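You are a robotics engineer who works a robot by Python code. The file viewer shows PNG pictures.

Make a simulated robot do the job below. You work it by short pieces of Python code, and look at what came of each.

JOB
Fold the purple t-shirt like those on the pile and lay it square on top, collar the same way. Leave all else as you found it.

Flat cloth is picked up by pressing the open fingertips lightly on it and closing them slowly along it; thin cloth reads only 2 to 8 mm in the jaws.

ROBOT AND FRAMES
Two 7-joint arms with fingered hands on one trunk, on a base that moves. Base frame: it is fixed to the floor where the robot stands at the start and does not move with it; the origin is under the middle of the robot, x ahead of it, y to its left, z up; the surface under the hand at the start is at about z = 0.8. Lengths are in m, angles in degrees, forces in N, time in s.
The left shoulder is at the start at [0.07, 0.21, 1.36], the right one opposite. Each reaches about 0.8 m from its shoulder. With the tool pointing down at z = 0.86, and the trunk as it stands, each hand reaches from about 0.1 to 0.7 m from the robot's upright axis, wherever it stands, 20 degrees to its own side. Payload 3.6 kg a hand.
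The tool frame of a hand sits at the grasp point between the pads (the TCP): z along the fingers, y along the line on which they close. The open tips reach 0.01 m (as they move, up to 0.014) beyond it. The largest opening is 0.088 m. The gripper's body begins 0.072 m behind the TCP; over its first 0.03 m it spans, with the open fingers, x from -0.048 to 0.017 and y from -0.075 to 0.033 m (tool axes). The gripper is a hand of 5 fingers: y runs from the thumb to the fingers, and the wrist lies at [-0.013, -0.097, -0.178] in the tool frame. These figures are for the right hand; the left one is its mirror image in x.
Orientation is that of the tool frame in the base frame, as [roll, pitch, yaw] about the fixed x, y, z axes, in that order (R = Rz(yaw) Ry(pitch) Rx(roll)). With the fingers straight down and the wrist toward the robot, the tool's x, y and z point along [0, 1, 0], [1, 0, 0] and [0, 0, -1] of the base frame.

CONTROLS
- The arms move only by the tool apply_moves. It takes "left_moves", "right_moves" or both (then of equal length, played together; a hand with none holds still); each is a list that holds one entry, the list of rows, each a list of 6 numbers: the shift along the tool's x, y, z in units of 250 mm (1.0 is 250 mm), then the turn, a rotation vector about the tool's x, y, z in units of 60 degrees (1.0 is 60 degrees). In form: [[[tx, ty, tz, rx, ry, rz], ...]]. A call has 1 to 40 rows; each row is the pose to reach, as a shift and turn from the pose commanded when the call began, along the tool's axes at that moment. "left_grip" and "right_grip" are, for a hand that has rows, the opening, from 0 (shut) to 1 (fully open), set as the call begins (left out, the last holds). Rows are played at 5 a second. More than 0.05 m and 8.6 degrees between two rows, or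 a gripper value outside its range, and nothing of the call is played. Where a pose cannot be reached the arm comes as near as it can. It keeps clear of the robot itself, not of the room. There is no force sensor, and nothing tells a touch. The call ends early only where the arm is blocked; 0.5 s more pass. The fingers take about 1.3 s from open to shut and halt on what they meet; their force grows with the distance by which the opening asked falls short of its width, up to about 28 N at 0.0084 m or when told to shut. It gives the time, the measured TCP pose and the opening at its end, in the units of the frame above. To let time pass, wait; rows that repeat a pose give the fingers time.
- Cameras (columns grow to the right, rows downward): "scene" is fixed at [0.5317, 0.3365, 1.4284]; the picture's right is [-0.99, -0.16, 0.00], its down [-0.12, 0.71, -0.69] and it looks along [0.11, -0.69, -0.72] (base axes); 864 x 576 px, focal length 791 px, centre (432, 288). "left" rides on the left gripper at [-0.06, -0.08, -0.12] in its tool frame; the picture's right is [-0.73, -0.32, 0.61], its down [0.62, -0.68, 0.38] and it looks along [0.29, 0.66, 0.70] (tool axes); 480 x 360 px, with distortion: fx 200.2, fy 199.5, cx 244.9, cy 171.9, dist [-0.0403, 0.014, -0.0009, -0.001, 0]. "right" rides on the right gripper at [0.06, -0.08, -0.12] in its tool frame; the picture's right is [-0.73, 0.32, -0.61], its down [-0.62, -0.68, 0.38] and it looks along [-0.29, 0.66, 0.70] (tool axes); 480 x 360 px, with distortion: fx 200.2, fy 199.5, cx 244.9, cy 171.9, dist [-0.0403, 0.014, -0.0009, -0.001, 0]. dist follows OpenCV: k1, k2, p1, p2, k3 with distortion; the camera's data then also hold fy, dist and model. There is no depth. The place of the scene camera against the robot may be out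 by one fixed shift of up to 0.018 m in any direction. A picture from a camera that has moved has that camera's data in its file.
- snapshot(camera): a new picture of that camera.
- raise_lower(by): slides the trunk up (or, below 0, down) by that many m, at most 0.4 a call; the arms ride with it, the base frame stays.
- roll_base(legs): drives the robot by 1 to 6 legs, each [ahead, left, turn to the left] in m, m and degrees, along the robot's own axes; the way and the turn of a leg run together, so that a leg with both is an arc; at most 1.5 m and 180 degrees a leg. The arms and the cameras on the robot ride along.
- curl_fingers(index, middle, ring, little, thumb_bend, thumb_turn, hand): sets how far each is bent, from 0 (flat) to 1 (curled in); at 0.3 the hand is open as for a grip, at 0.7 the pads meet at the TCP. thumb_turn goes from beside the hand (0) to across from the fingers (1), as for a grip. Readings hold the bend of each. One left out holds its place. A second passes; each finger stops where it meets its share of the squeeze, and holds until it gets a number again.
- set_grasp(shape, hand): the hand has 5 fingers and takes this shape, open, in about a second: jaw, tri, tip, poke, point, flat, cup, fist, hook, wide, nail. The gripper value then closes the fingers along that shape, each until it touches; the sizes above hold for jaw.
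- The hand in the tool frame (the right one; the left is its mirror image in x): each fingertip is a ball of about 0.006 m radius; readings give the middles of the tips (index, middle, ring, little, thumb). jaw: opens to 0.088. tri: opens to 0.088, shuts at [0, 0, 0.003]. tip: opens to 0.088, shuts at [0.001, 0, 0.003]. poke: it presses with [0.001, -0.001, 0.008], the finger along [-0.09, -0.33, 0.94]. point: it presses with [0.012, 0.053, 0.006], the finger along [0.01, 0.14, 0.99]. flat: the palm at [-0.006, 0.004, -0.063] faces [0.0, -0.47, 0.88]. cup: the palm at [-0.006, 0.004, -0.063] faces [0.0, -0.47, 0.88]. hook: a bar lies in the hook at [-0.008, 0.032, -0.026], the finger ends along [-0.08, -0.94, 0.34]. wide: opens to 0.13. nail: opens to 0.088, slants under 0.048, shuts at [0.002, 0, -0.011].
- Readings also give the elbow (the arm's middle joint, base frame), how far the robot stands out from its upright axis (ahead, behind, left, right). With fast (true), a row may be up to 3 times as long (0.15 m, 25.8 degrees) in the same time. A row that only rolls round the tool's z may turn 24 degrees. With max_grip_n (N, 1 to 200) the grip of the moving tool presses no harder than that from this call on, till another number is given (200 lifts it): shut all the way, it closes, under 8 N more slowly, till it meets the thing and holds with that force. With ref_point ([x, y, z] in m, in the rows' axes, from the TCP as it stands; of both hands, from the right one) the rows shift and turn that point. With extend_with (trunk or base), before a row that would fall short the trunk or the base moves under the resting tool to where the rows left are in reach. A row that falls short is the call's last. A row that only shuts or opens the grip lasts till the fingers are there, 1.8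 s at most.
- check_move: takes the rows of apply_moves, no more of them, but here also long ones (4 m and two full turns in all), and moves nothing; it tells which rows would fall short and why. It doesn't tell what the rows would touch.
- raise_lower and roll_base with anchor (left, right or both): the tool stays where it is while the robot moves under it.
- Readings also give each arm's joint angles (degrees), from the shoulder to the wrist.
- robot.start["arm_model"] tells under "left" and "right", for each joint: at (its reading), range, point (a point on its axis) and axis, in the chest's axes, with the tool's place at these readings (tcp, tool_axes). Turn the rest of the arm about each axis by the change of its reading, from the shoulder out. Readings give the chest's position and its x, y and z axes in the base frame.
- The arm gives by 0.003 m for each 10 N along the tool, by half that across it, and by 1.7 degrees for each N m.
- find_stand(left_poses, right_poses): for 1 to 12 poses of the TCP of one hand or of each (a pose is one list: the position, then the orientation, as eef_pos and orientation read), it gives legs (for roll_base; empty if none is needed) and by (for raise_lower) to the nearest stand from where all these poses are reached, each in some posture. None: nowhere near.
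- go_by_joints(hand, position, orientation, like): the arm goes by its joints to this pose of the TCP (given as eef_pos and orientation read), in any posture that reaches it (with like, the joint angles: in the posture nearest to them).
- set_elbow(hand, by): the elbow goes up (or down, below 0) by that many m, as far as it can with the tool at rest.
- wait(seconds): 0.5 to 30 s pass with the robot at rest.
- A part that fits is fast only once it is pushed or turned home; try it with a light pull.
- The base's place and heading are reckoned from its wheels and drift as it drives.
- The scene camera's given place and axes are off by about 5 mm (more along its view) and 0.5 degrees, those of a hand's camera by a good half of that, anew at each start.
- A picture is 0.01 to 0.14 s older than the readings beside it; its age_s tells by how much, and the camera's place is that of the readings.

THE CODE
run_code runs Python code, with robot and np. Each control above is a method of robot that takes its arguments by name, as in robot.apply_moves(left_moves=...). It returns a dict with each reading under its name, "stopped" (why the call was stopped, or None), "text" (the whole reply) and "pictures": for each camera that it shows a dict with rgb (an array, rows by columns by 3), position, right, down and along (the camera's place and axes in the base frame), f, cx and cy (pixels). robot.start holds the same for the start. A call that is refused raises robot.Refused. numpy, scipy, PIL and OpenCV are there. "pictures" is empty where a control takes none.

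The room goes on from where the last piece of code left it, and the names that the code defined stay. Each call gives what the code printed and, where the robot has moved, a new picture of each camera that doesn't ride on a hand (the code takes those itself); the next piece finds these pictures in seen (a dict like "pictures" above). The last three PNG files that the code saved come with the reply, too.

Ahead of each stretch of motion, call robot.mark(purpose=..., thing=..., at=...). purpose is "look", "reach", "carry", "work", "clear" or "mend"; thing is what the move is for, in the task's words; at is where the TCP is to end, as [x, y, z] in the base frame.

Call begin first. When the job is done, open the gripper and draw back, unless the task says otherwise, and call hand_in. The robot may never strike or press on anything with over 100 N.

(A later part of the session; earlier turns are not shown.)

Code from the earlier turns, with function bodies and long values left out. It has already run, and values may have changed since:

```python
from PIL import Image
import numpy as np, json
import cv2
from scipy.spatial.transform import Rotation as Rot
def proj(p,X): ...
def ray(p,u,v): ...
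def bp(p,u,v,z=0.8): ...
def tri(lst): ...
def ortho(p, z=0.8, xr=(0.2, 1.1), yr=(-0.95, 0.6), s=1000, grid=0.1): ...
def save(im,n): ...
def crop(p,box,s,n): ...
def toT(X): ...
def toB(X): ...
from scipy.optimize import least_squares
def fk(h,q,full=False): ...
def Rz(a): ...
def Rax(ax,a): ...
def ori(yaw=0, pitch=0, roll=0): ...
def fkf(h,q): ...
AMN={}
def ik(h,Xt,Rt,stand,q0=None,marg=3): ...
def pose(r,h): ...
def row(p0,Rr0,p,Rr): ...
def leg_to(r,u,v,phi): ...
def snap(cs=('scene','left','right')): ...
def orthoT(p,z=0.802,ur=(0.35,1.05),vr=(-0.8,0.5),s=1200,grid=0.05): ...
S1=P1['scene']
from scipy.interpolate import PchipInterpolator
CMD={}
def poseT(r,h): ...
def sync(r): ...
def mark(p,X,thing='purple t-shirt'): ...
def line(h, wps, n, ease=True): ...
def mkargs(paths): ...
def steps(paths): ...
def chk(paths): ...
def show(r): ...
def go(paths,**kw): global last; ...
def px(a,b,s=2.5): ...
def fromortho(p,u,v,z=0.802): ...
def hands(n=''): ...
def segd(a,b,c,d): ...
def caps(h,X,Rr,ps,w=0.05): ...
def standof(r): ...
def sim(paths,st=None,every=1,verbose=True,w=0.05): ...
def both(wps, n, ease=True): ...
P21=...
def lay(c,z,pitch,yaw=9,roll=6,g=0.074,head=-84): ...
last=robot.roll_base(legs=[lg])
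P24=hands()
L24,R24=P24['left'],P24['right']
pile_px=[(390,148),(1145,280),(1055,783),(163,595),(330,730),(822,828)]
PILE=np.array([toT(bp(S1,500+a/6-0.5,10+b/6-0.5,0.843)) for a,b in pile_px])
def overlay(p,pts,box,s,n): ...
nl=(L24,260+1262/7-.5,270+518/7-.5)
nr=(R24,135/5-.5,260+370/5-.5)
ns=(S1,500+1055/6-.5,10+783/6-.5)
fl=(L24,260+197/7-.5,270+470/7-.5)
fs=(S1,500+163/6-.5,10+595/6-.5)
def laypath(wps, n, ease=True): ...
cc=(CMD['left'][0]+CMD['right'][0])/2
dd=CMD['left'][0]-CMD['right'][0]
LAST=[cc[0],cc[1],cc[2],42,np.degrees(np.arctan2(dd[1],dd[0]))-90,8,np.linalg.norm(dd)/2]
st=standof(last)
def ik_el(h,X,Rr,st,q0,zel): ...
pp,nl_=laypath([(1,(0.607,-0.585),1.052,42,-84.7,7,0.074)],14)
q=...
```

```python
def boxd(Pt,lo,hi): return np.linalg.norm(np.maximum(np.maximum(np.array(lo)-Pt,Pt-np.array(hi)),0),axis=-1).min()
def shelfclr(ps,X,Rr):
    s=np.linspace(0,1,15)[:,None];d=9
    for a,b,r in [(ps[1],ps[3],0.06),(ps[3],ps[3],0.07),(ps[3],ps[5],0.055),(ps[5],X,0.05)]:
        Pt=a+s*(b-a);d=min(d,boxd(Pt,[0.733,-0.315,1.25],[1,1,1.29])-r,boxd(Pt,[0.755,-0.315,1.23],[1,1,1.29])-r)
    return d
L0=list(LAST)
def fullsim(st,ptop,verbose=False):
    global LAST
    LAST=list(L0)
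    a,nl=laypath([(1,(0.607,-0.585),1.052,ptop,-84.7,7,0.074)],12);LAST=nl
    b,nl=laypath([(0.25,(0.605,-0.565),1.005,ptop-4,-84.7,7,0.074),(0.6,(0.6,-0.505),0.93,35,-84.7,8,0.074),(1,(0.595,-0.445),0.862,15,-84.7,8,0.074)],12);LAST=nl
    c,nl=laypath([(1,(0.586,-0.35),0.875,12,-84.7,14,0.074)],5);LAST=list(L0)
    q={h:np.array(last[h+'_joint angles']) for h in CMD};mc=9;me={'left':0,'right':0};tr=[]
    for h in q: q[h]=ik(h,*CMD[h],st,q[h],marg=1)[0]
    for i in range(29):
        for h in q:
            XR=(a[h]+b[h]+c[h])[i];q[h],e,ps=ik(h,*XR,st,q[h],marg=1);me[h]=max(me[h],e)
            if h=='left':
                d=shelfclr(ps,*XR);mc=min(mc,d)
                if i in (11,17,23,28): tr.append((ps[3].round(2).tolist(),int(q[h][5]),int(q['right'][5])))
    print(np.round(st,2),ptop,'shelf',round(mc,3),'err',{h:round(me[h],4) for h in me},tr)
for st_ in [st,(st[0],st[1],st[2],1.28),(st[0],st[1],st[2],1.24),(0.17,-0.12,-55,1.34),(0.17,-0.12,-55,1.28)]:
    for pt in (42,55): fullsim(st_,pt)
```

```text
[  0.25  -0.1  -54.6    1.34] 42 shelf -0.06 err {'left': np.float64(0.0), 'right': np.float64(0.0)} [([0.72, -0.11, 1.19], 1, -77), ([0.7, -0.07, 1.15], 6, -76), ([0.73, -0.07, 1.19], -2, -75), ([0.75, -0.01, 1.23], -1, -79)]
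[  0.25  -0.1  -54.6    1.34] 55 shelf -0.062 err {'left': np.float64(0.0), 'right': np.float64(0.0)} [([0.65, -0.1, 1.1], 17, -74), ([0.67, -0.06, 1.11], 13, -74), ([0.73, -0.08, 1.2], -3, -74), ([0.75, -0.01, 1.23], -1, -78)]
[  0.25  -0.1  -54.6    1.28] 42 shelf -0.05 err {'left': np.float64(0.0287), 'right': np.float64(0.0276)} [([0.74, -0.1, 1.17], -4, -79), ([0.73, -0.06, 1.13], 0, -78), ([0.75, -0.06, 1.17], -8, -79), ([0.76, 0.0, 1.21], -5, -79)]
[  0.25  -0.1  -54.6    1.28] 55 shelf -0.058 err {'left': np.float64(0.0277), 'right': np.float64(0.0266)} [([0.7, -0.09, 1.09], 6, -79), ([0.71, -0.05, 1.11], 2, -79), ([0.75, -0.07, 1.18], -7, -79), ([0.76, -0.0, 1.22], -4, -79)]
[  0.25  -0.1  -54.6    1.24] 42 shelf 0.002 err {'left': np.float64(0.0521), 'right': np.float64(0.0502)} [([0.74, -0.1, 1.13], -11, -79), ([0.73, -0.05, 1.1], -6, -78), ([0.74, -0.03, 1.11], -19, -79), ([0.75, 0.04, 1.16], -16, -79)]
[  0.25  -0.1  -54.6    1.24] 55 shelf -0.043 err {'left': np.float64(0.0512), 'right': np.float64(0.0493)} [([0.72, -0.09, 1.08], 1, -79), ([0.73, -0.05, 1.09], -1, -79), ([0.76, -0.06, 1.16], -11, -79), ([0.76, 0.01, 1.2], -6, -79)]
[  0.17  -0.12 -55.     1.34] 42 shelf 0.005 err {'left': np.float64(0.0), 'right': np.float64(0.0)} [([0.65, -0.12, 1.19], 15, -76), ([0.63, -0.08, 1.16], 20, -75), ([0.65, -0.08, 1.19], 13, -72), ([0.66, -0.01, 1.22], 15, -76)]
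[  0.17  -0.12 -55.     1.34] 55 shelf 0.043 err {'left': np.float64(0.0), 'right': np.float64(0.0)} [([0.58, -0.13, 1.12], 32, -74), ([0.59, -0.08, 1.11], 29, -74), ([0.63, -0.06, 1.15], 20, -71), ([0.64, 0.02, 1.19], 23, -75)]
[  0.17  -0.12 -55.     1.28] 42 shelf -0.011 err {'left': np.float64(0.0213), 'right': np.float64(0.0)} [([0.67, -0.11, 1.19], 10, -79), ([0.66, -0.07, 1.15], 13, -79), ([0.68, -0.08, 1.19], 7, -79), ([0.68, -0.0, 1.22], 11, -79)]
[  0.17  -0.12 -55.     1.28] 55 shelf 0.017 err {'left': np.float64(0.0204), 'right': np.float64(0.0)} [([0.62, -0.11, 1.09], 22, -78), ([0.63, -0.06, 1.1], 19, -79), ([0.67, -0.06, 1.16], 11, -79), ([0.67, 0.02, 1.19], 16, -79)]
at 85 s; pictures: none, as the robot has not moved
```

```python
for st_ in [(0.15,-0.13,-55,1.34),(0.14,-0.14,-52,1.34),(0.13,-0.13,-50,1.34),(0.15,-0.16,-50,1.34),(0.15,-0.13,-55,1.31)]:
    for pt in (46,52): fullsim(st_,pt)
```

```text
[  0.15  -0.13 -55.     1.34] 46 shelf 0.042 err {'left': np.float64(0.0), 'right': np.float64(0.0)} [([0.61, -0.12, 1.16], 24, -75), ([0.59, -0.09, 1.14], 27, -74), ([0.62, -0.08, 1.17], 20, -71), ([0.63, -0.0, 1.2], 22, -75)]
[  0.15  -0.13 -55.     1.34] 52 shelf 0.063 err {'left': np.float64(0.0), 'right': np.float64(0.0)} [([0.58, -0.13, 1.13], 32, -74), ([0.58, -0.09, 1.12], 32, -74), ([0.61, -0.07, 1.15], 24, -70), ([0.62, 0.01, 1.19], 27, -74)]
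[  0.14  -0.14 -52.     1.34] 46 shelf 0.056 err {'left': np.float64(0.0), 'right': np.float64(0.0)} [([0.59, -0.13, 1.17], 27, -77), ([0.58, -0.1, 1.14], 30, -76), ([0.6, -0.08, 1.17], 22, -72), ([0.62, -0.0, 1.2], 25, -76)]
[  0.14  -0.14 -52.     1.34] 52 shelf 0.074 err {'left': np.float64(0.0), 'right': np.float64(0.0)} [([0.57, -0.14, 1.14], 34, -77), ([0.57, -0.1, 1.13], 34, -76), ([0.59, -0.08, 1.15], 26, -72), ([0.6, 0.0, 1.18], 29, -76)]
[  0.13  -0.13 -50.     1.34] 46 shelf 0.064 err {'left': np.float64(0.0), 'right': np.float64(0.0)} [([0.58, -0.14, 1.18], 30, -77), ([0.57, -0.11, 1.15], 33, -76), ([0.59, -0.09, 1.17], 25, -72), ([0.61, -0.01, 1.2], 27, -76)]
[  0.13  -0.13 -50.     1.34] 52 shelf 0.079 err {'left': np.float64(0.0), 'right': np.float64(0.0)} [([0.56, -0.15, 1.15], 37, -77), ([0.56, -0.11, 1.14], 36, -76), ([0.58, -0.08, 1.16], 28, -71), ([0.6, -0.0, 1.19], 30, -75)]
[  0.15  -0.16 -50.     1.34] 46 shelf 0.05 err {'left': np.float64(0.0), 'right': np.float64(0.0)} [([0.6, -0.12, 1.17], 24, -79), ([0.59, -0.09, 1.14], 28, -78), ([0.61, -0.08, 1.17], 21, -75), ([0.62, -0.0, 1.2], 24, -78)]
[  0.15  -0.16 -50.     1.34] 52 shelf 0.07 err {'left': np.float64(0.0), 'right': np.float64(0.0)} [([0.57, -0.13, 1.13], 32, -79), ([0.57, -0.1, 1.12], 33, -79), ([0.6, -0.07, 1.15], 25, -75), ([0.61, 0.01, 1.19], 28, -78)]
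[  0.15  -0.13 -55.     1.31] 46 shelf 0.025 err {'left': np.float64(0.0), 'right': np.float64(0.0)} [([0.63, -0.11, 1.16], 19, -78), ([0.62, -0.08, 1.14], 22, -77), ([0.64, -0.07, 1.18], 15, -75), ([0.65, -0.0, 1.21], 19, -79)]
[  0.15  -0.13 -55.     1.31] 52 shelf 0.042 err {'left': np.float64(0.0), 'right': np.float64(0.0)} [([0.6, -0.12, 1.12], 26, -77), ([0.6, -0.08, 1.12], 26, -77), ([0.63, -0.06, 1.16], 18, -75), ([0.64, 0.01, 1.19], 22, -79)]
at 85 s; pictures: none, as the robot has not moved
```

```python
lg=leg_to(last,0.14,-0.135,-54.6);lg[2]=0.0;print(lg)
mark('carry',[0.533,-0.592,1.052])
last=robot.roll_base(legs=[lg],anchor='both');print(last['stopped'],standof(last));show(last);sync(last)
cc=(CMD['left'][0]+CMD['right'][0])/2;dd=CMD['left'][0]-CMD['right'][0]
LAST=[cc[0],cc[1],cc[2],42,np.degrees(np.arctan2(dd[1],dd[0]))-90,8,np.linalg.norm(dd)/2];print(LAST)
L0=list(LAST);fullsim(standof(last),50)
pp,nl_=laypath([(1,(0.607,-0.585),1.055,50,-84.7,7,0.074)],15)
sim(pp,w=0);ok=chk(pp)
```

```text
[-0.033315136034478575, -0.11335866204651043, 0.0]
None (np.float64(0.14432308120774007), np.float64(-0.13539755622131466), np.float64(-54.2), np.float64(1.34))
t 87.7 stopped None chest z 1.34
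left [ 0.538  -0.3638  1.0743] err [ 6.9  1.3 -0.8] [0.  0.2 0.2] w 0.0032 q [-1.7, 69.0, -45.6, 140.6, -43.6, -50.4, 97.7] elbow [0.59 0.08 1.21]
   tips i,m,r,t [[0.5346, -0.3639, 1.0709], [0.5455, -0.3602, 1.0697], [0.5581, -0.3527, 1.0715], [0.5289, -0.3529, 1.0589]] bend [0.72, 0.72, 0.72, 0.72, 0.55, 0.99]
right [ 0.417  -0.4489  1.0739] err [ 4.9  2.7 -1.5] [-0.1 -0.   0.1] w 0.0024 q [13.1, 18.7, -66.6, 126.8, -46.7, -69.7, 64.4] elbow [-0.   -0.42  1.05]
   tips i,m,r,t [[0.4199, -0.4449, 1.0709], [0.413, -0.4557, 1.0691], [0.4009, -0.4648, 1.0711], [0.4069, -0.4387, 1.058]] bend [0.72, 0.72, 0.72, 0.72, 0.6, 1.0]
[np.float64(0.47752191039850045), np.float64(-0.4063422788602813), np.float64(1.0741), 42, np.float64(-54.87285656085433), 8, np.float64(0.07396122294824496)]
[  0.14  -0.14 -54.2    1.34] 50 shelf 0.062 err {'left': np.float64(0.0), 'right': np.float64(0.0)} [([0.58, -0.13, 1.14], 30, -75), ([0.58, -0.09, 1.13], 31, -75), ([0.6, -0.07, 1.16], 24, -70), ([0.61, 0.0, 1.19], 27, -74)]
clearance 44 44 44 44 43 43 43 42 42 42 41 41 41 41 40
left max step 0.0215 2.5
right max step 0.0154 2.7
every row is in reach
at 88 s; pictures: scene
```

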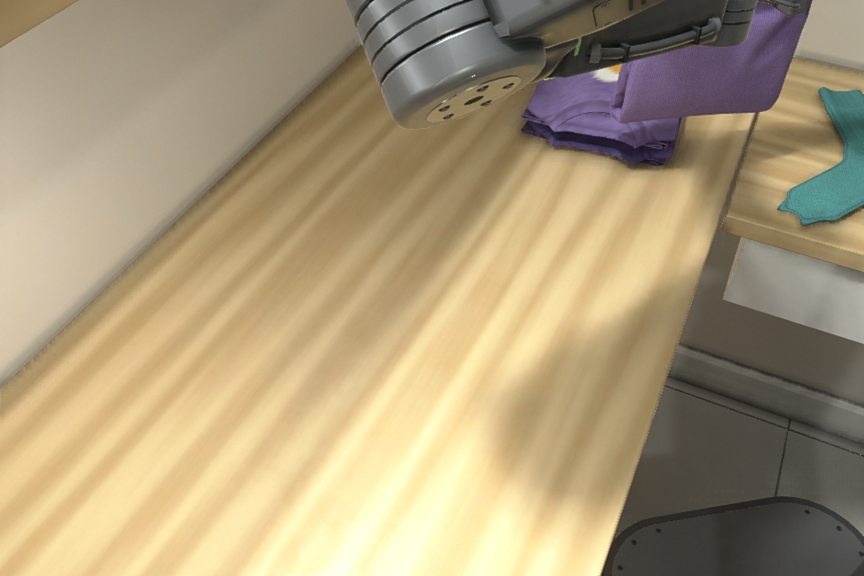

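```python
pp,nl_=laypath([(1,(0.611,-0.598),1.055,50,-84.7,7,0.074)],16)
if chk(pp):
    go(pp);LAST=nl_;P25=hands()
    crop(P25['scene'],(480,0,780,200),5,'c3.png')
```

```text
left max step 0.0212 2.3
right max step 0.0154 2.5
every row is in reach
t 92.8 stopped None chest z 1.3404
left [ 0.6832 -0.5906  1.0556] err [-1.5  0.6  0.6] [ 0.  -0.2  0.2] w 0.0041 q [39.2, 32.2, -38.3, 61.8, -39.6, 29.7, 86.9] elbow [ 0.58 -0.14  1.15]
   tips i,m,r,t [[0.6785, -0.5908, 1.0536], [0.6914, -0.5918, 1.0511], [0.7061, -0.5913, 1.053], [0.6792, -0.5785, 1.0385]] bend [0.72, 0.72, 0.72, 0.72, 0.55, 0.98]
right [ 0.537  -0.6047  1.0548] err [-0.4  0.2 -0.2] [ 0.1  0.4 -0.2] w 0.0016 q [38.0, -5.5, -65.4, 70.4, -54.8, -80.9, 90.8] elbow [ 0.17 -0.44  1.11]
   tips i,m,r,t [[0.5431, -0.6022, 1.0523], [0.5284, -0.6104, 1.0508], [0.5149, -0.6101, 1.0521], [0.5321, -0.5934, 1.0371]] bend [0.72, 0.72, 0.72, 0.72, 0.6, 1.0]
at 93 s; pictures: scene, hands.png, c3.png
```

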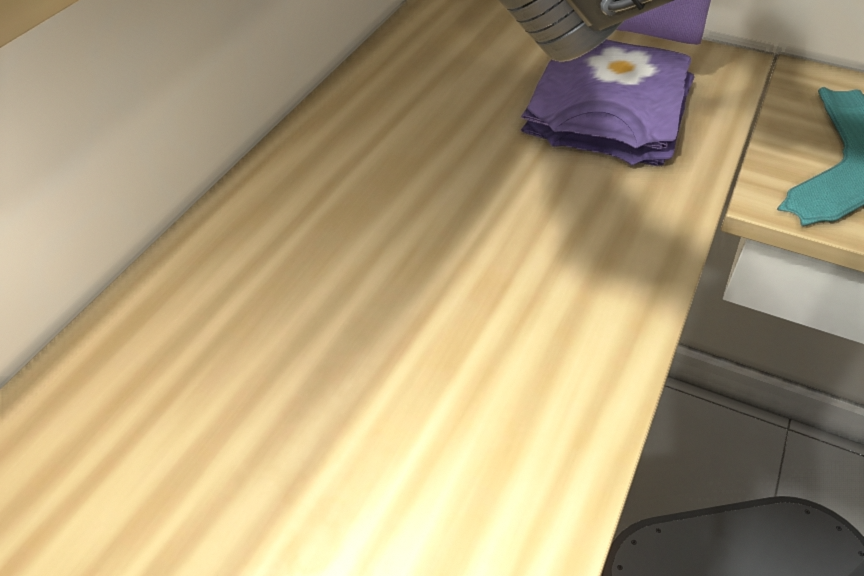

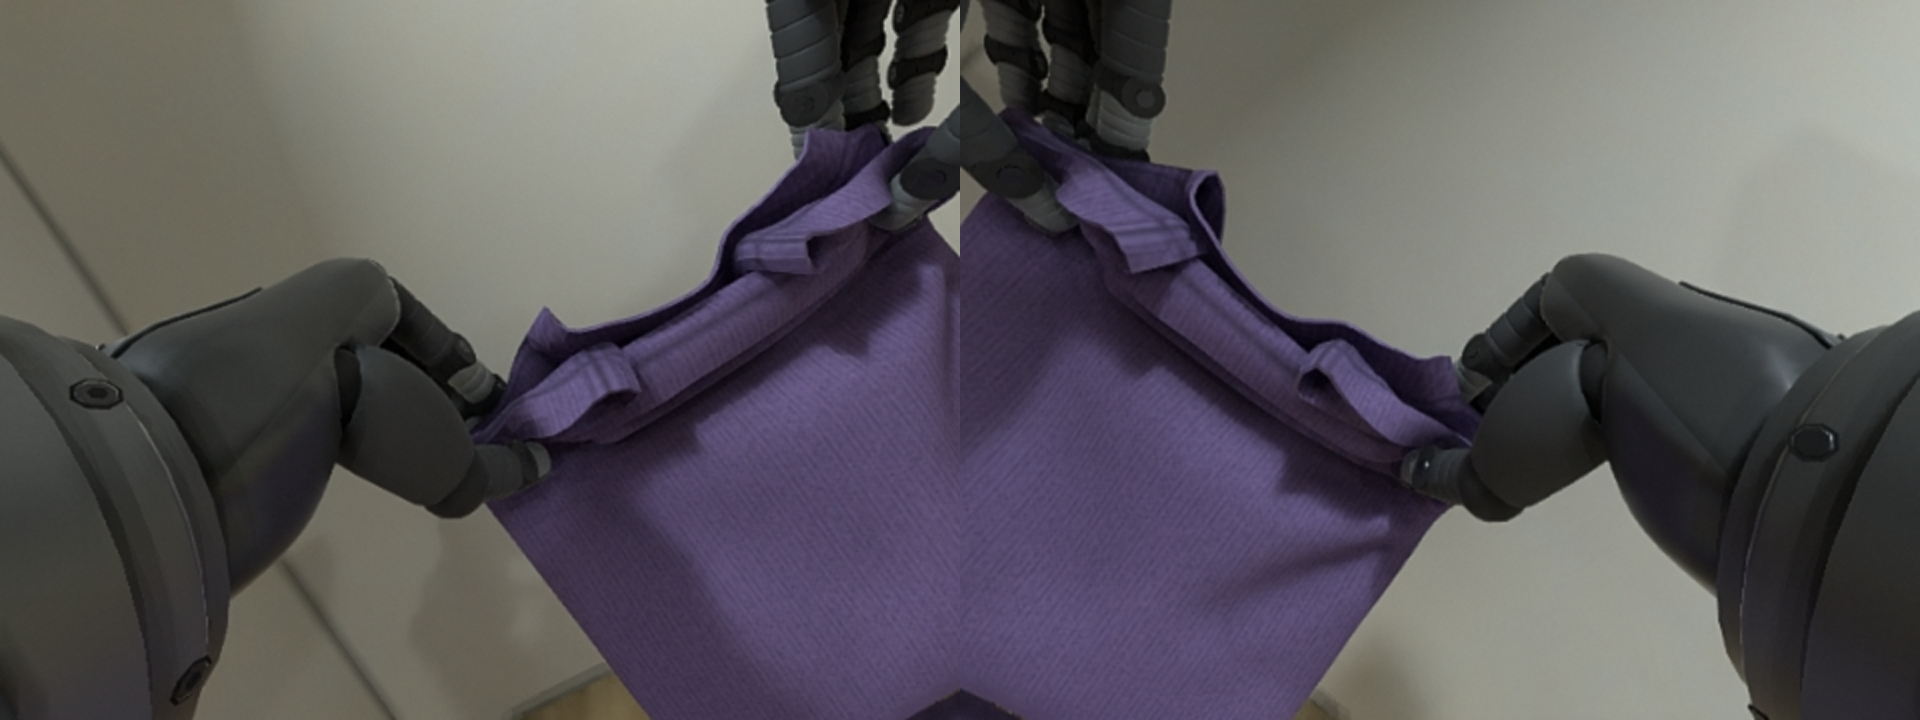

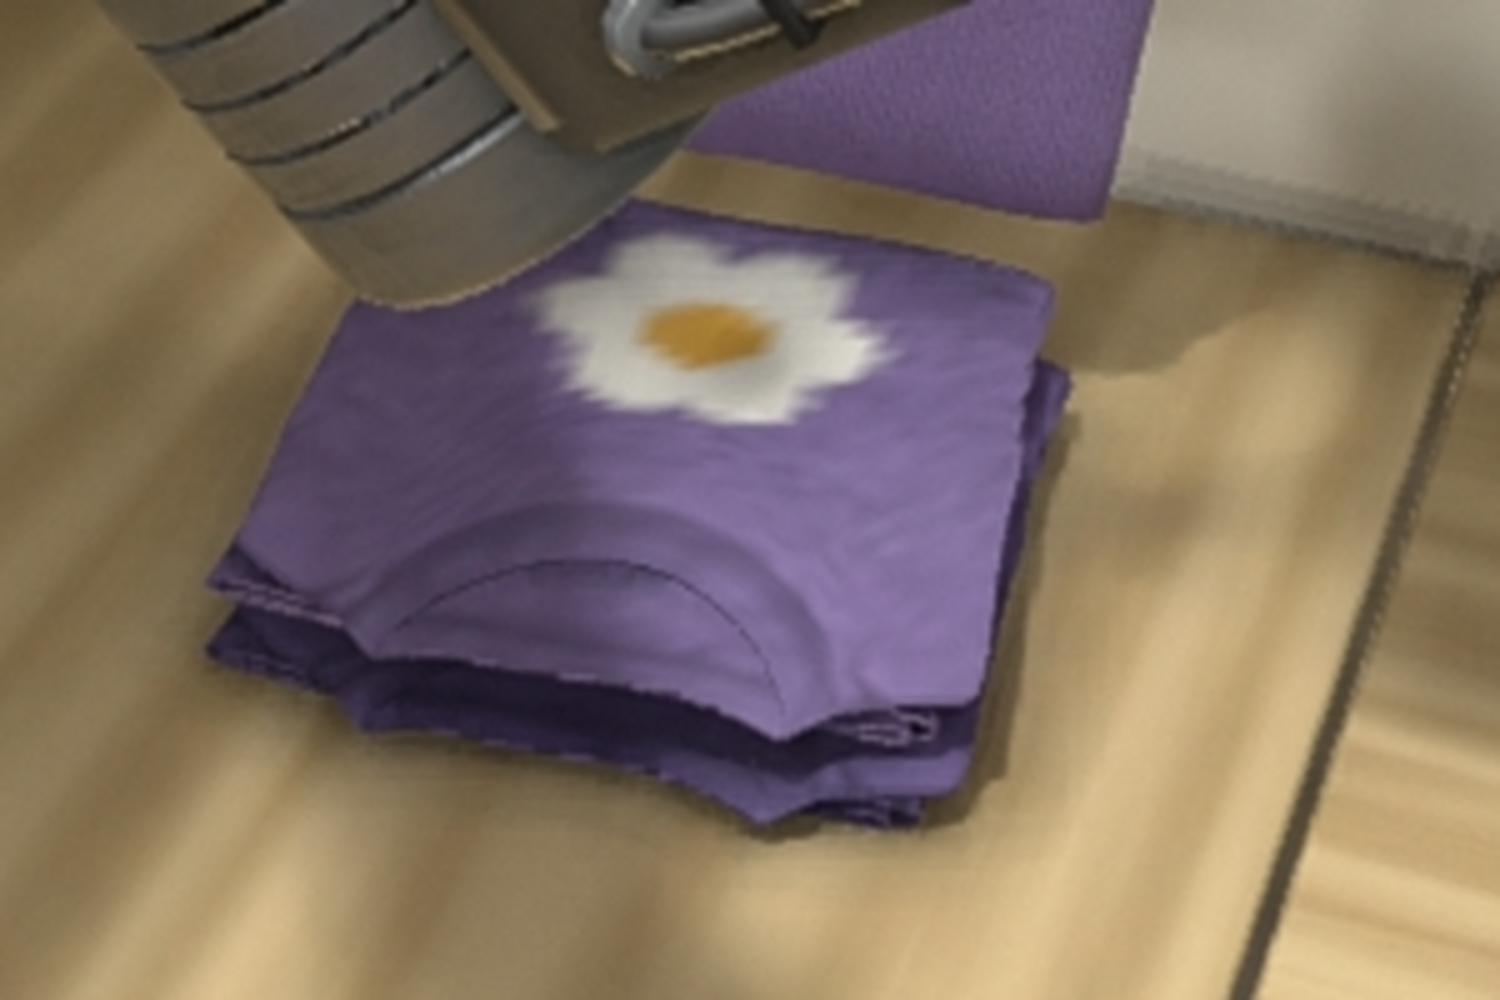

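```python
print([toT(bp(P25['scene'],700.3,43.5,z)).round(3) for z in (0.86,0.87)],[toT(bp(P25['scene'],616,29.5,z)).round(3) for z in (0.86,0.87)])
def uc(v): return 0.591+0.105*(-0.4145-v)
wp=[(0.14,-0.588,1.024,49),(0.42,-0.525,0.985,44),(0.65,-0.482,0.938,36),(0.86,-0.455,0.888,27),(1,-0.447,0.862,22)]
pp,nl_=laypath([(t,(uc(v),v),z,p,-84.7,7,0.074) for t,v,z,p in wp],20)
sim(pp,w=0,every=2)
if chk(pp):
    mark('carry',pp['right'][-1][0])
    go(pp);LAST=nl_;P26=hands()
    crop(P26['scene'],(480,0,780,200),5,'c3.png')
```

```text
[array([ 0.51 , -0.629,  0.86 ]), array([ 0.509, -0.609,  0.87 ])] [array([ 0.63 , -0.617,  0.86 ]), array([ 0.627, -0.598,  0.87 ])]
clearance 40 40 40 40 40 39 38 37 35 34
left max step 0.0177 2.5
right max step 0.0177 2.5
right hand would fall short: row 8, 9, 10, 11, 12, 13, 14, 15, 16, 17, 18, 19, 20 (row 8: the arm would meet the robot's body; short by 0.009 m and 1.0 degrees; the last pose is in reach with the trunk moved by -0.45 m; with extend_with the robot looks for a place from which the rows are in reach)
at 93 s; pictures: scene
```

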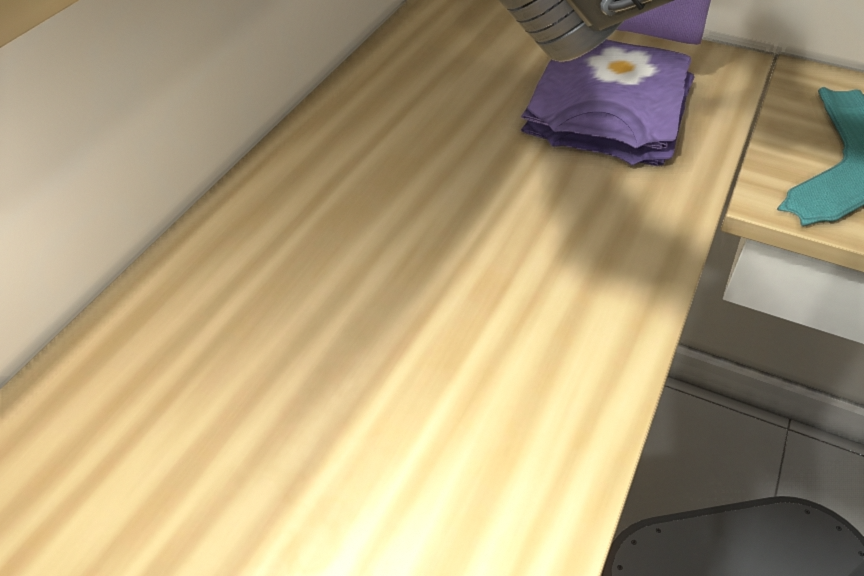

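```python
st=standof(last)
for i in (-1,9,19):
    XR=CMD['right'] if i<0 else pp['right'][i]
    q=np.array(last['right_joint angles'])
    for j in range(i+1): q,e,ps=ik('right',*pp['right'][j],st,q,marg=1)
    for zel in (1.08,1.11,1.14,1.17,1.2):
        q2,e,ps=ik_el('right',*XR,st,q,zel);print(i,zel,round(e,4),ps[3].round(2),q2.round())
def extra(pp,dy,n0=6):
    o={'left':pp['left'],'right':[]}
    for i,(X,Rr) in enumerate(pp['right']): o['right'].append((X,Rz(dy*min(1,(i+1)/n0))@Rr))
    return o
for dy in (5,10,15): print(dy);chk(extra(pp,dy))
```

```text
-1 1.08 0.0 [ 0.18 -0.35  1.08] [ 22. -18. -38.  70. -82. -61.  83.]
-1 1.11 0.0 [ 0.17 -0.44  1.11] [ 37.  -6. -64.  70. -56. -80.  91.]
-1 1.14 0.0001 [ 0.17 -0.44  1.11] [ 37.  -6. -64.  70. -56. -80.  91.]
-1 1.17 0.0001 [ 0.17 -0.44  1.11] [ 37.  -6. -64.  70. -56. -80.  91.]
-1 1.2 0.0002 [ 0.17 -0.44  1.11] [ 37.  -6. -65.  70. -56. -80.  91.]
9 1.08 0.0 [ 0.17 -0.37  1.08] [ 24. -13. -63.  65. -63. -80.  95.]
9 1.11 0.0001 [ 0.17 -0.37  1.08] [ 24. -13. -63.  65. -63. -80.  95.]
9 1.14 0.0001 [ 0.17 -0.37  1.08] [ 24. -13. -63.  64. -63. -80.  95.]
9 1.17 0.0002 [ 0.17 -0.37  1.08] [ 24. -13. -63.  64. -63. -80.  95.]
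9 1.2 0.0002 [ 0.17 -0.37  1.08] [ 24. -13. -63.  64. -63. -80.  95.]
19 1.08 0.0 [ 0.18 -0.32  1.08] [ 17. -21. -53.  51. -60. -70.  99.]
19 1.11 0.0001 [ 0.19 -0.37  1.09] [ 30. -16. -79.  50. -33. -80. 109.]
19 1.14 0.0002 [ 0.19 -0.37  1.09] [ 30. -16. -79.  50. -33. -80. 109.]
19 1.17 0.0003 [ 0.19 -0.37  1.09] [ 30. -16. -79.  50. -33. -80. 109.]
19 1.2 0.0004 [ 0.19 -0.37  1.09] [ 30. -16. -79.  50. -33. -80. 110.]
5
left max step 0.0177 2.5
right max step 0.0177 2.5
right hand would fall short: row 12, 13, 14, 15, 16, 17, 18, 19, 20 (row 12: the arm would meet the robot's body; short by 0.013 m and 2.0 degrees; the last pose is in reach with the trunk moved by -0.4 m; with extend_with the robot looks for a place from which the rows are in reach)
10
left max step 0.0177 2.5
right max step 0.0177 2.5
every row is in reach
15
left max step 0.0177 2.5
right max step 0.0177 2.6
every row is in reach
at 93 s; pictures: scene
```

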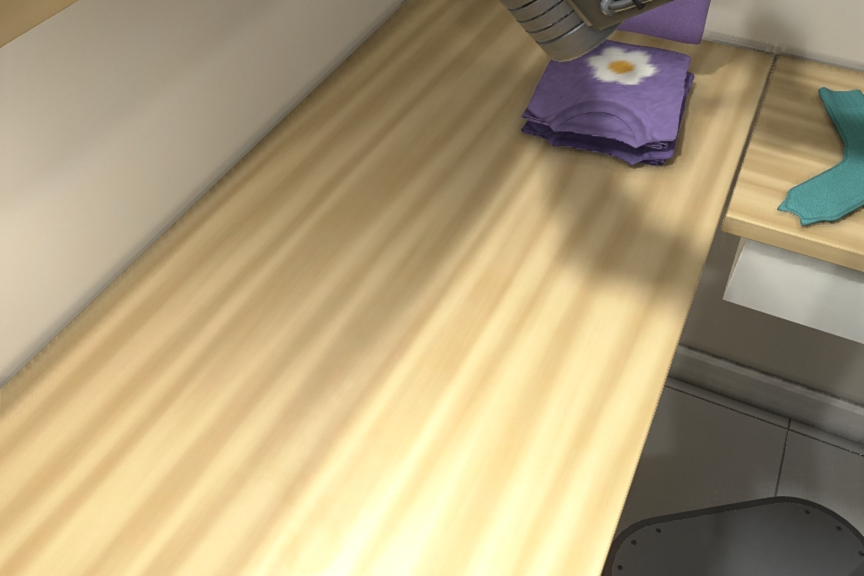

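```python
pa=extra(pp,13,8)
# look ahead: release and stroke
svL=list(LAST);LAST=nl_
pb_,nl2=laypath([(1,(uc(-0.417),-0.417),0.854,12,-84.7,7,0.074)],5);LAST=nl2
pc_,nl3=laypath([(1,(uc(-0.35),-0.35),0.862,12,-84.7,14,0.072)],6);LAST=svL
fullp={'left':pa['left']+pb_['left']+pc_['left'],'right':pa['right']+[(X,Rz(13+0.6*i)@Rr) for i,(X,Rr) in enumerate(pb_['right']+pc_['right'])]}
chk(fullp)
if chk(pa):
    mark('carry',pa['right'][-1][0])
    go(pa);LAST=nl_;P26=hands()
    crop(P26['scene'],(480,0,780,200),5,'c3.png')
```

```text
left max step 0.0177 2.5
right max step 0.0177 2.6
every row is in reach
left max step 0.0177 2.5
right max step 0.0177 2.5
every row is in reach
t 97.7 stopped None chest z 1.3382
left [ 0.6654 -0.4396  0.8642] err [-2.7  0.5  2.2] [ 0.2 -0.2  0.1] w 0.0018 q [27.5, 44.3, -52.5, 65.7, -49.6, 24.4, 98.7] elbow [ 0.59 -0.06  1.14]
   tips i,m,r,t [[0.6594, -0.4363, 0.8623], [0.6737, -0.4386, 0.8598], [0.6884, -0.4391, 0.8618], [0.6633, -0.4192, 0.8548]] bend [0.73, 0.73, 0.72, 0.72, 0.55, 0.99]
right [ 0.5182 -0.4525  0.863 ] err [-2.6  1.4  1. ] [-0.   0.1 -0.1] w 0.0054 q [30.1, -7.4, -81.9, 63.1, -32.0, -73.3, 102.1] elbow [ 0.16 -0.4   1.08]
   tips i,m,r,t [[0.5219, -0.4472, 0.861], [0.5116, -0.4544, 0.8588], [0.4974, -0.4615, 0.8602], [0.5092, -0.4347, 0.8525]] bend [0.73, 0.72, 0.72, 0.72, 0.6, 1.0]
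at 98 s; pictures: scene, hands.png, c3.png
```

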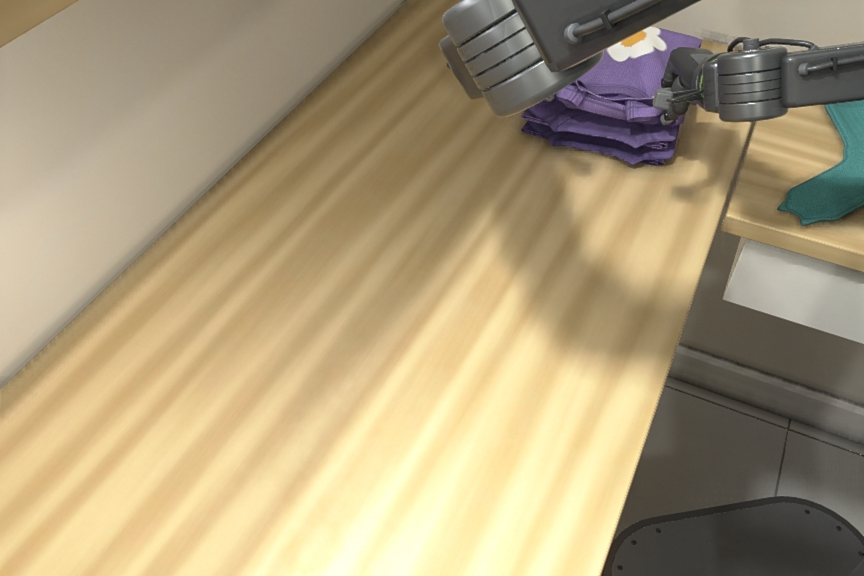

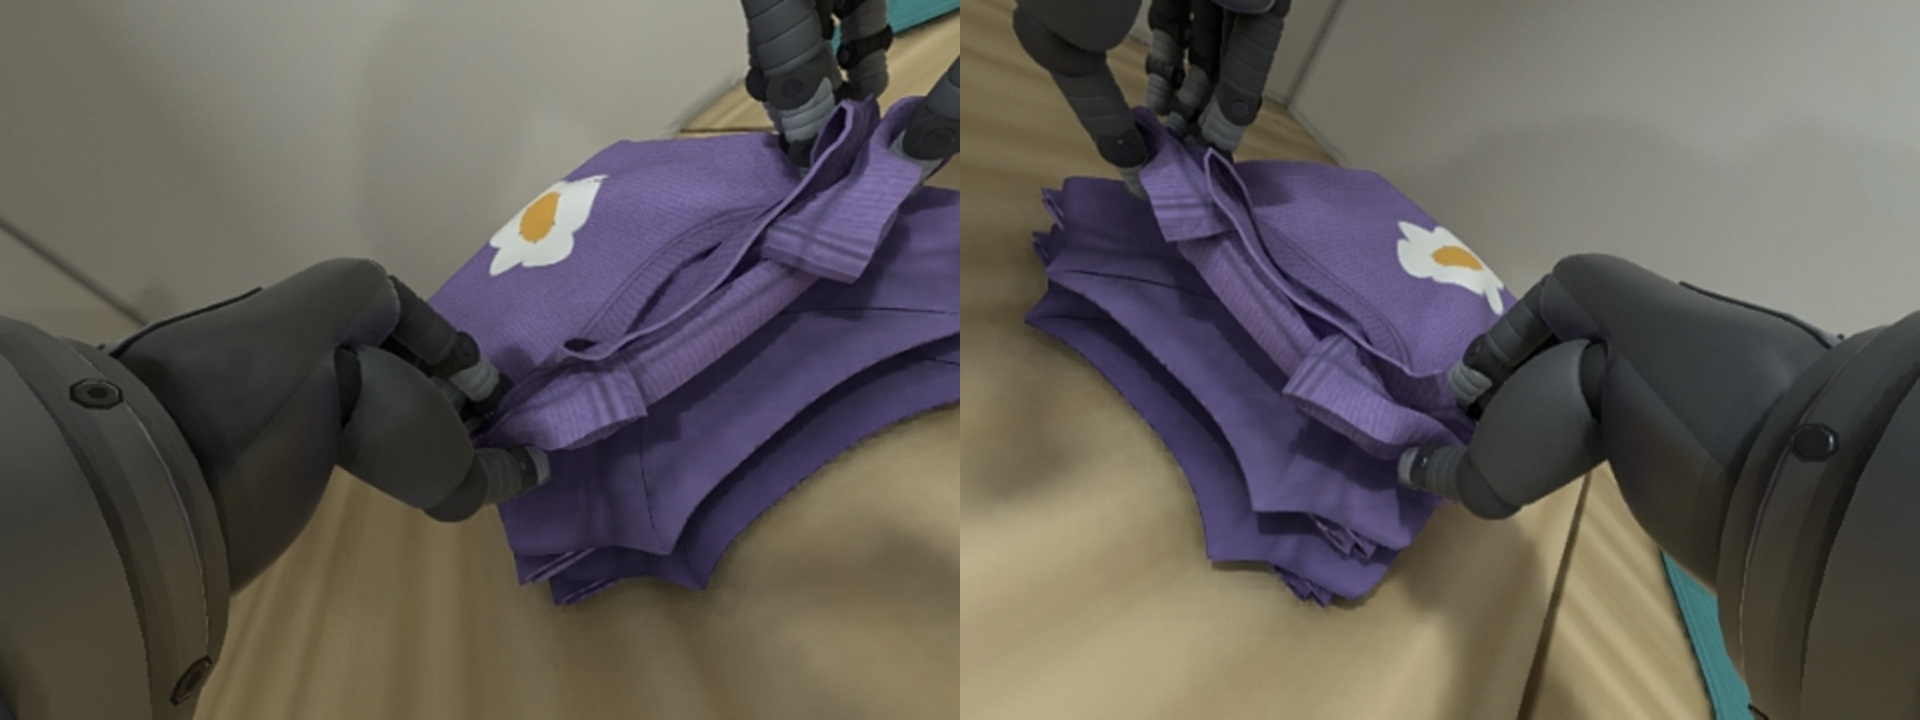

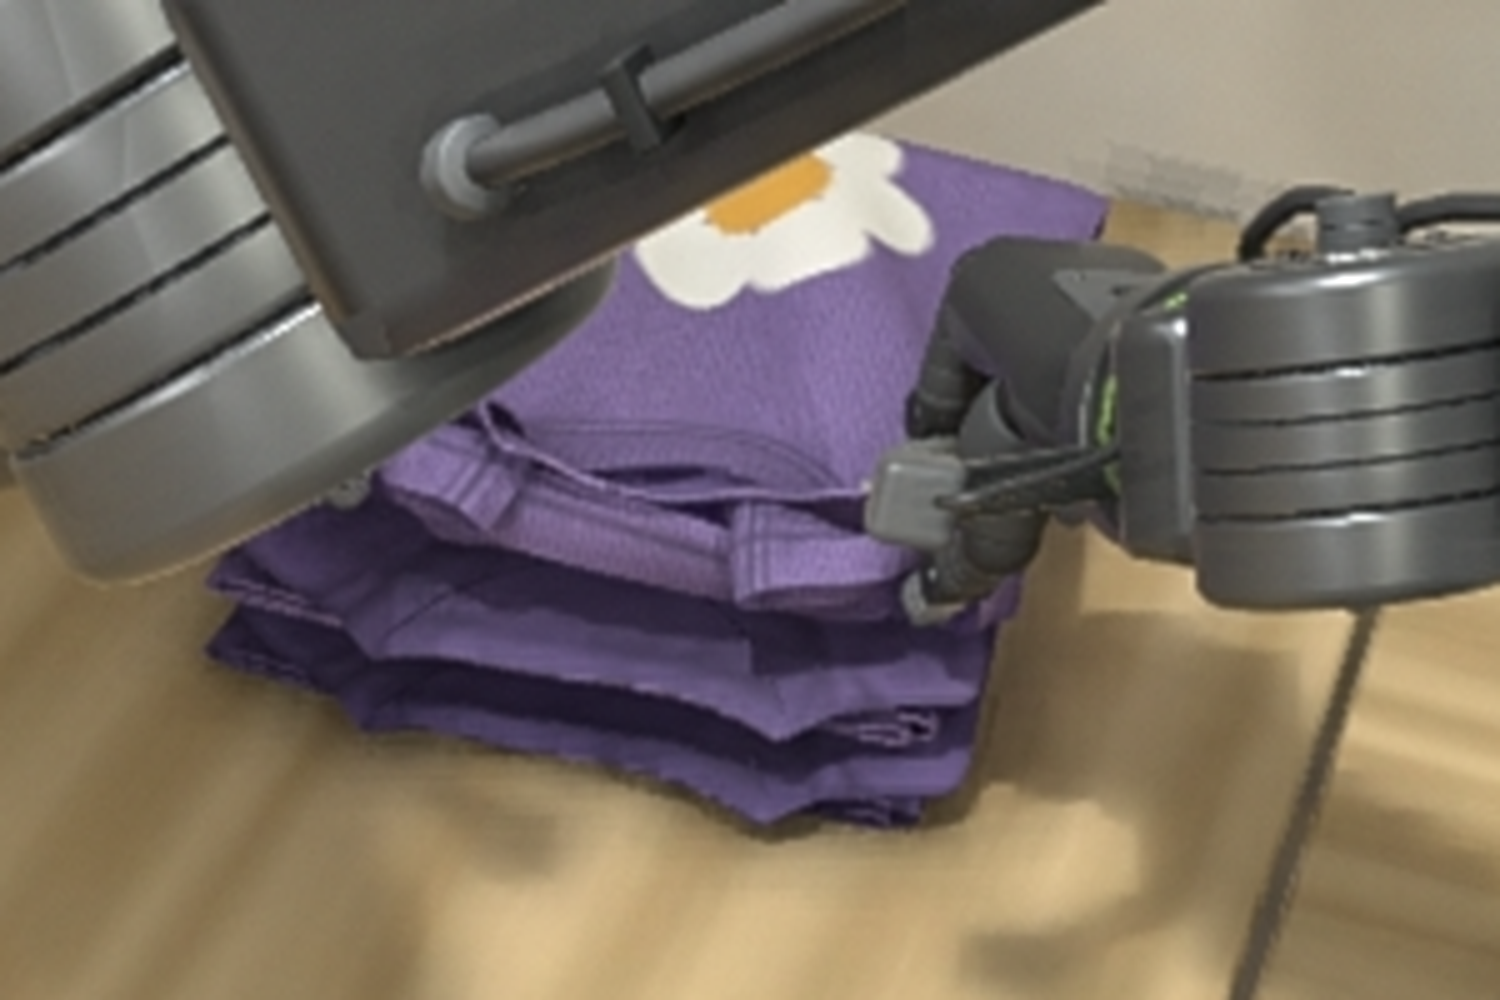

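```python
S26,L26,R26=P26['scene'],P26['left'],P26['right']
def Lp(a,b,P_=None): return ((P_ or P26)['left'],a/2-.25,b/2-.25)
def Rp(a,b,P_=None): return ((P_ or P26)['right'],(a-960)/2-.25,b/2-.25)
def Sp(a,b,P_=None): return ((P_ or P26)['scene'],480+a/5-.4,b/5-.4)
for n,l in {'pile far tip':[Lp(670,555),Rp(1049,277)],'pile far tip+S':[Lp(670,555),Rp(1049,277),Sp(375,657)],'pile far shoulder':[Lp(514,553),Rp(1065,179)],'pile near tip':[Rp(1253,512),Sp(783,738)],
  'flower':[Lp(539,216),Rp(1457,258)],'flower+S':[Lp(539,216),Rp(1457,258),Sp(768,190)],'near fold corner':[Lp(614,142),Sp(1106,203)],'my far tip':[Lp(563,343),Rp(1209,148)]}.items():
    X,e=tri(l);print(n,toT(X).round(4),e)
for z in (0.86,0.87): print(z,'near fold',toT(bp(*Sp(1106,203),z)).round(3),'far fold (R)',toT(bp(*Rp(1372,172),z)).round(3),'near fold (L)',toT(bp(*Lp(614,142),z)).round(3))
X,e=tri([(P21['left'],539/2-.25-17,216/2-.25-26),(P21['right'],(1453-960)/2,182/2)]);print('flower at pickup',toT(X).round(4),e)
```

```text
pile far tip [ 0.6382 -0.3846  0.8308] [np.float64(0.0001), np.float64(0.0001)]
pile far tip+S [ 0.6401 -0.3856  0.8276] [np.float64(0.0016), np.float64(0.0011), np.float64(0.0015)]
pile far shoulder [ 0.6834 -0.4049  0.8395] [np.float64(0.0007), np.float64(0.0007)]
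pile near tip [ 0.5363 -0.3976  0.8249] [np.float64(0.0009), np.float64(0.0009)]
flower [ 0.5974 -0.5678  0.8805] [np.float64(0.0005), np.float64(0.0005)]
flower+S [ 0.5965 -0.5672  0.8804] [np.float64(0.0012), np.float64(0.0007), np.float64(0.0016)]
near fold corner [ 0.5133 -0.6337  0.8667] [np.float64(0.0044), np.float64(0.0044)]
my far tip [ 0.6258 -0.4089  0.8949] [np.float64(0.0002), np.float64(0.0002)]
0.86 near fold [ 0.512 -0.638  0.86 ] far fold (R) [ 0.736 -0.638  0.86 ] near fold (L) [ 0.502 -0.675  0.86 ]
0.87 near fold [ 0.51  -0.619  0.87 ] far fold (R) [ 0.711 -0.603  0.87 ] near fold (L) [ 0.515 -0.636  0.87 ]
flower at pickup [0.6023 0.1414 0.8363] [np.float64(0.0013), np.float64(0.0013)]
at 98 s; pictures: none, as the robot has not moved
```

```python
HD={'left':-84.7-7,'right':-84.7+20};RL={'left':-6,'right':6}
def hdir(h,a=None): return Rz(HD[h] if a is None else a)@np.array([1.,0,0])
p1={h:line(h,[(1,CMD[h][0]+[0.004,0,-0.007],ori(HD[h],15,RL[h]))],3) for h in HD}
sv=dict(CMD)
for h in p1: CMD[h]=p1[h][-1]
p2={h:line(h,[(0.8,CMD[h][0]-0.038*hdir(h)+[0,0,0.0005],ori(HD[h],11,RL[h])),(1,CMD[h][0]-0.040*hdir(h)+[0,0,0.0005],ori(HD[h],11,RL[h]))],5,False) for h in HD}
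CMD.update(sv)
full={h:p1[h]+p2[h] for h in p1};sim(full,w=0.06)
if chk(full):
    go(p1)
    mark('clear',p2['right'][-1][0])
    go(p2,left_grip=0.062/0.088,right_grip=0.062/0.088);P27=hands()
    crop(P27['scene'],(480,0,780,200),5,'c3.png')
```

```text
clearance 62 60 58 64 68 71 72 73
left max step 0.0141 2.9
right max step 0.0141 2.9
every row is in reach
t 99.5 stopped None chest z 1.3397
left [ 0.6693 -0.4403  0.859 ] err [-2.8 -0.1  4. ] [-0.2 -0.3  0.2] w 0.0025 q [35.4, 45.4, -63.9, 64.5, -55.8, 22.8, 111.2] elbow [ 0.6  -0.07  1.16]
   tips i,m,r,t [[0.6633, -0.4367, 0.8575], [0.677, -0.4388, 0.8544], [0.6923, -0.4395, 0.8568], [0.666, -0.4209, 0.8524]] bend [0.72, 0.73, 0.72, 0.72, 0.55, 0.99]
right [ 0.5239 -0.4523  0.86  ] err [-0.8  1.5  5. ] [-0.3 -0.1 -0.1] w 0.0003 q [33.4, -7.6, -82.1, 62.5, -21.4, -72.1, 99.7] elbow [ 0.16 -0.41  1.09]
   tips i,m,r,t [[0.5269, -0.4468, 0.8583], [0.5147, -0.4552, 0.8554], [0.503, -0.461, 0.8573], [0.5161, -0.4347, 0.8525]] bend [0.72, 0.72, 0.72, 0.72, 0.6, 1.0]
t 101.5 stopped None chest z 1.3404
left [ 0.6696 -0.399   0.8568] err [-3.7  1.2  1.3] [ 0.2  0.  -0.1] w 0.0603 q [36.1, 52.1, -69.4, 71.3, -58.5, 21.2, 117.8] elbow [ 0.61 -0.05  1.18]
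   tips i,m,r,t [[0.663, -0.4355, 0.8618], [0.6779, -0.4367, 0.8601], [0.6911, -0.4364, 0.8614], [0.6712, -0.3631, 0.8467]] bend [0.42, 0.42, 0.42, 0.43, 0.43, 0.99]
right [ 0.5054 -0.4176  0.8568] err [-2.3  0.   1.3] [-0.   0.2  0.1] w 0.0618 q [30.0, -6.2, -81.8, 69.4, -20.1, -76.7, 97.5] elbow [ 0.15 -0.4   1.08]
   tips i,m,r,t [[0.5262, -0.4493, 0.86], [0.5141, -0.4569, 0.8586], [0.5012, -0.4608, 0.8615], [0.4891, -0.3841, 0.8472]] bend [0.41, 0.41, 0.42, 0.42, 0.43, 0.99]
at 102 s; pictures: scene, hands.png, c3.png
```

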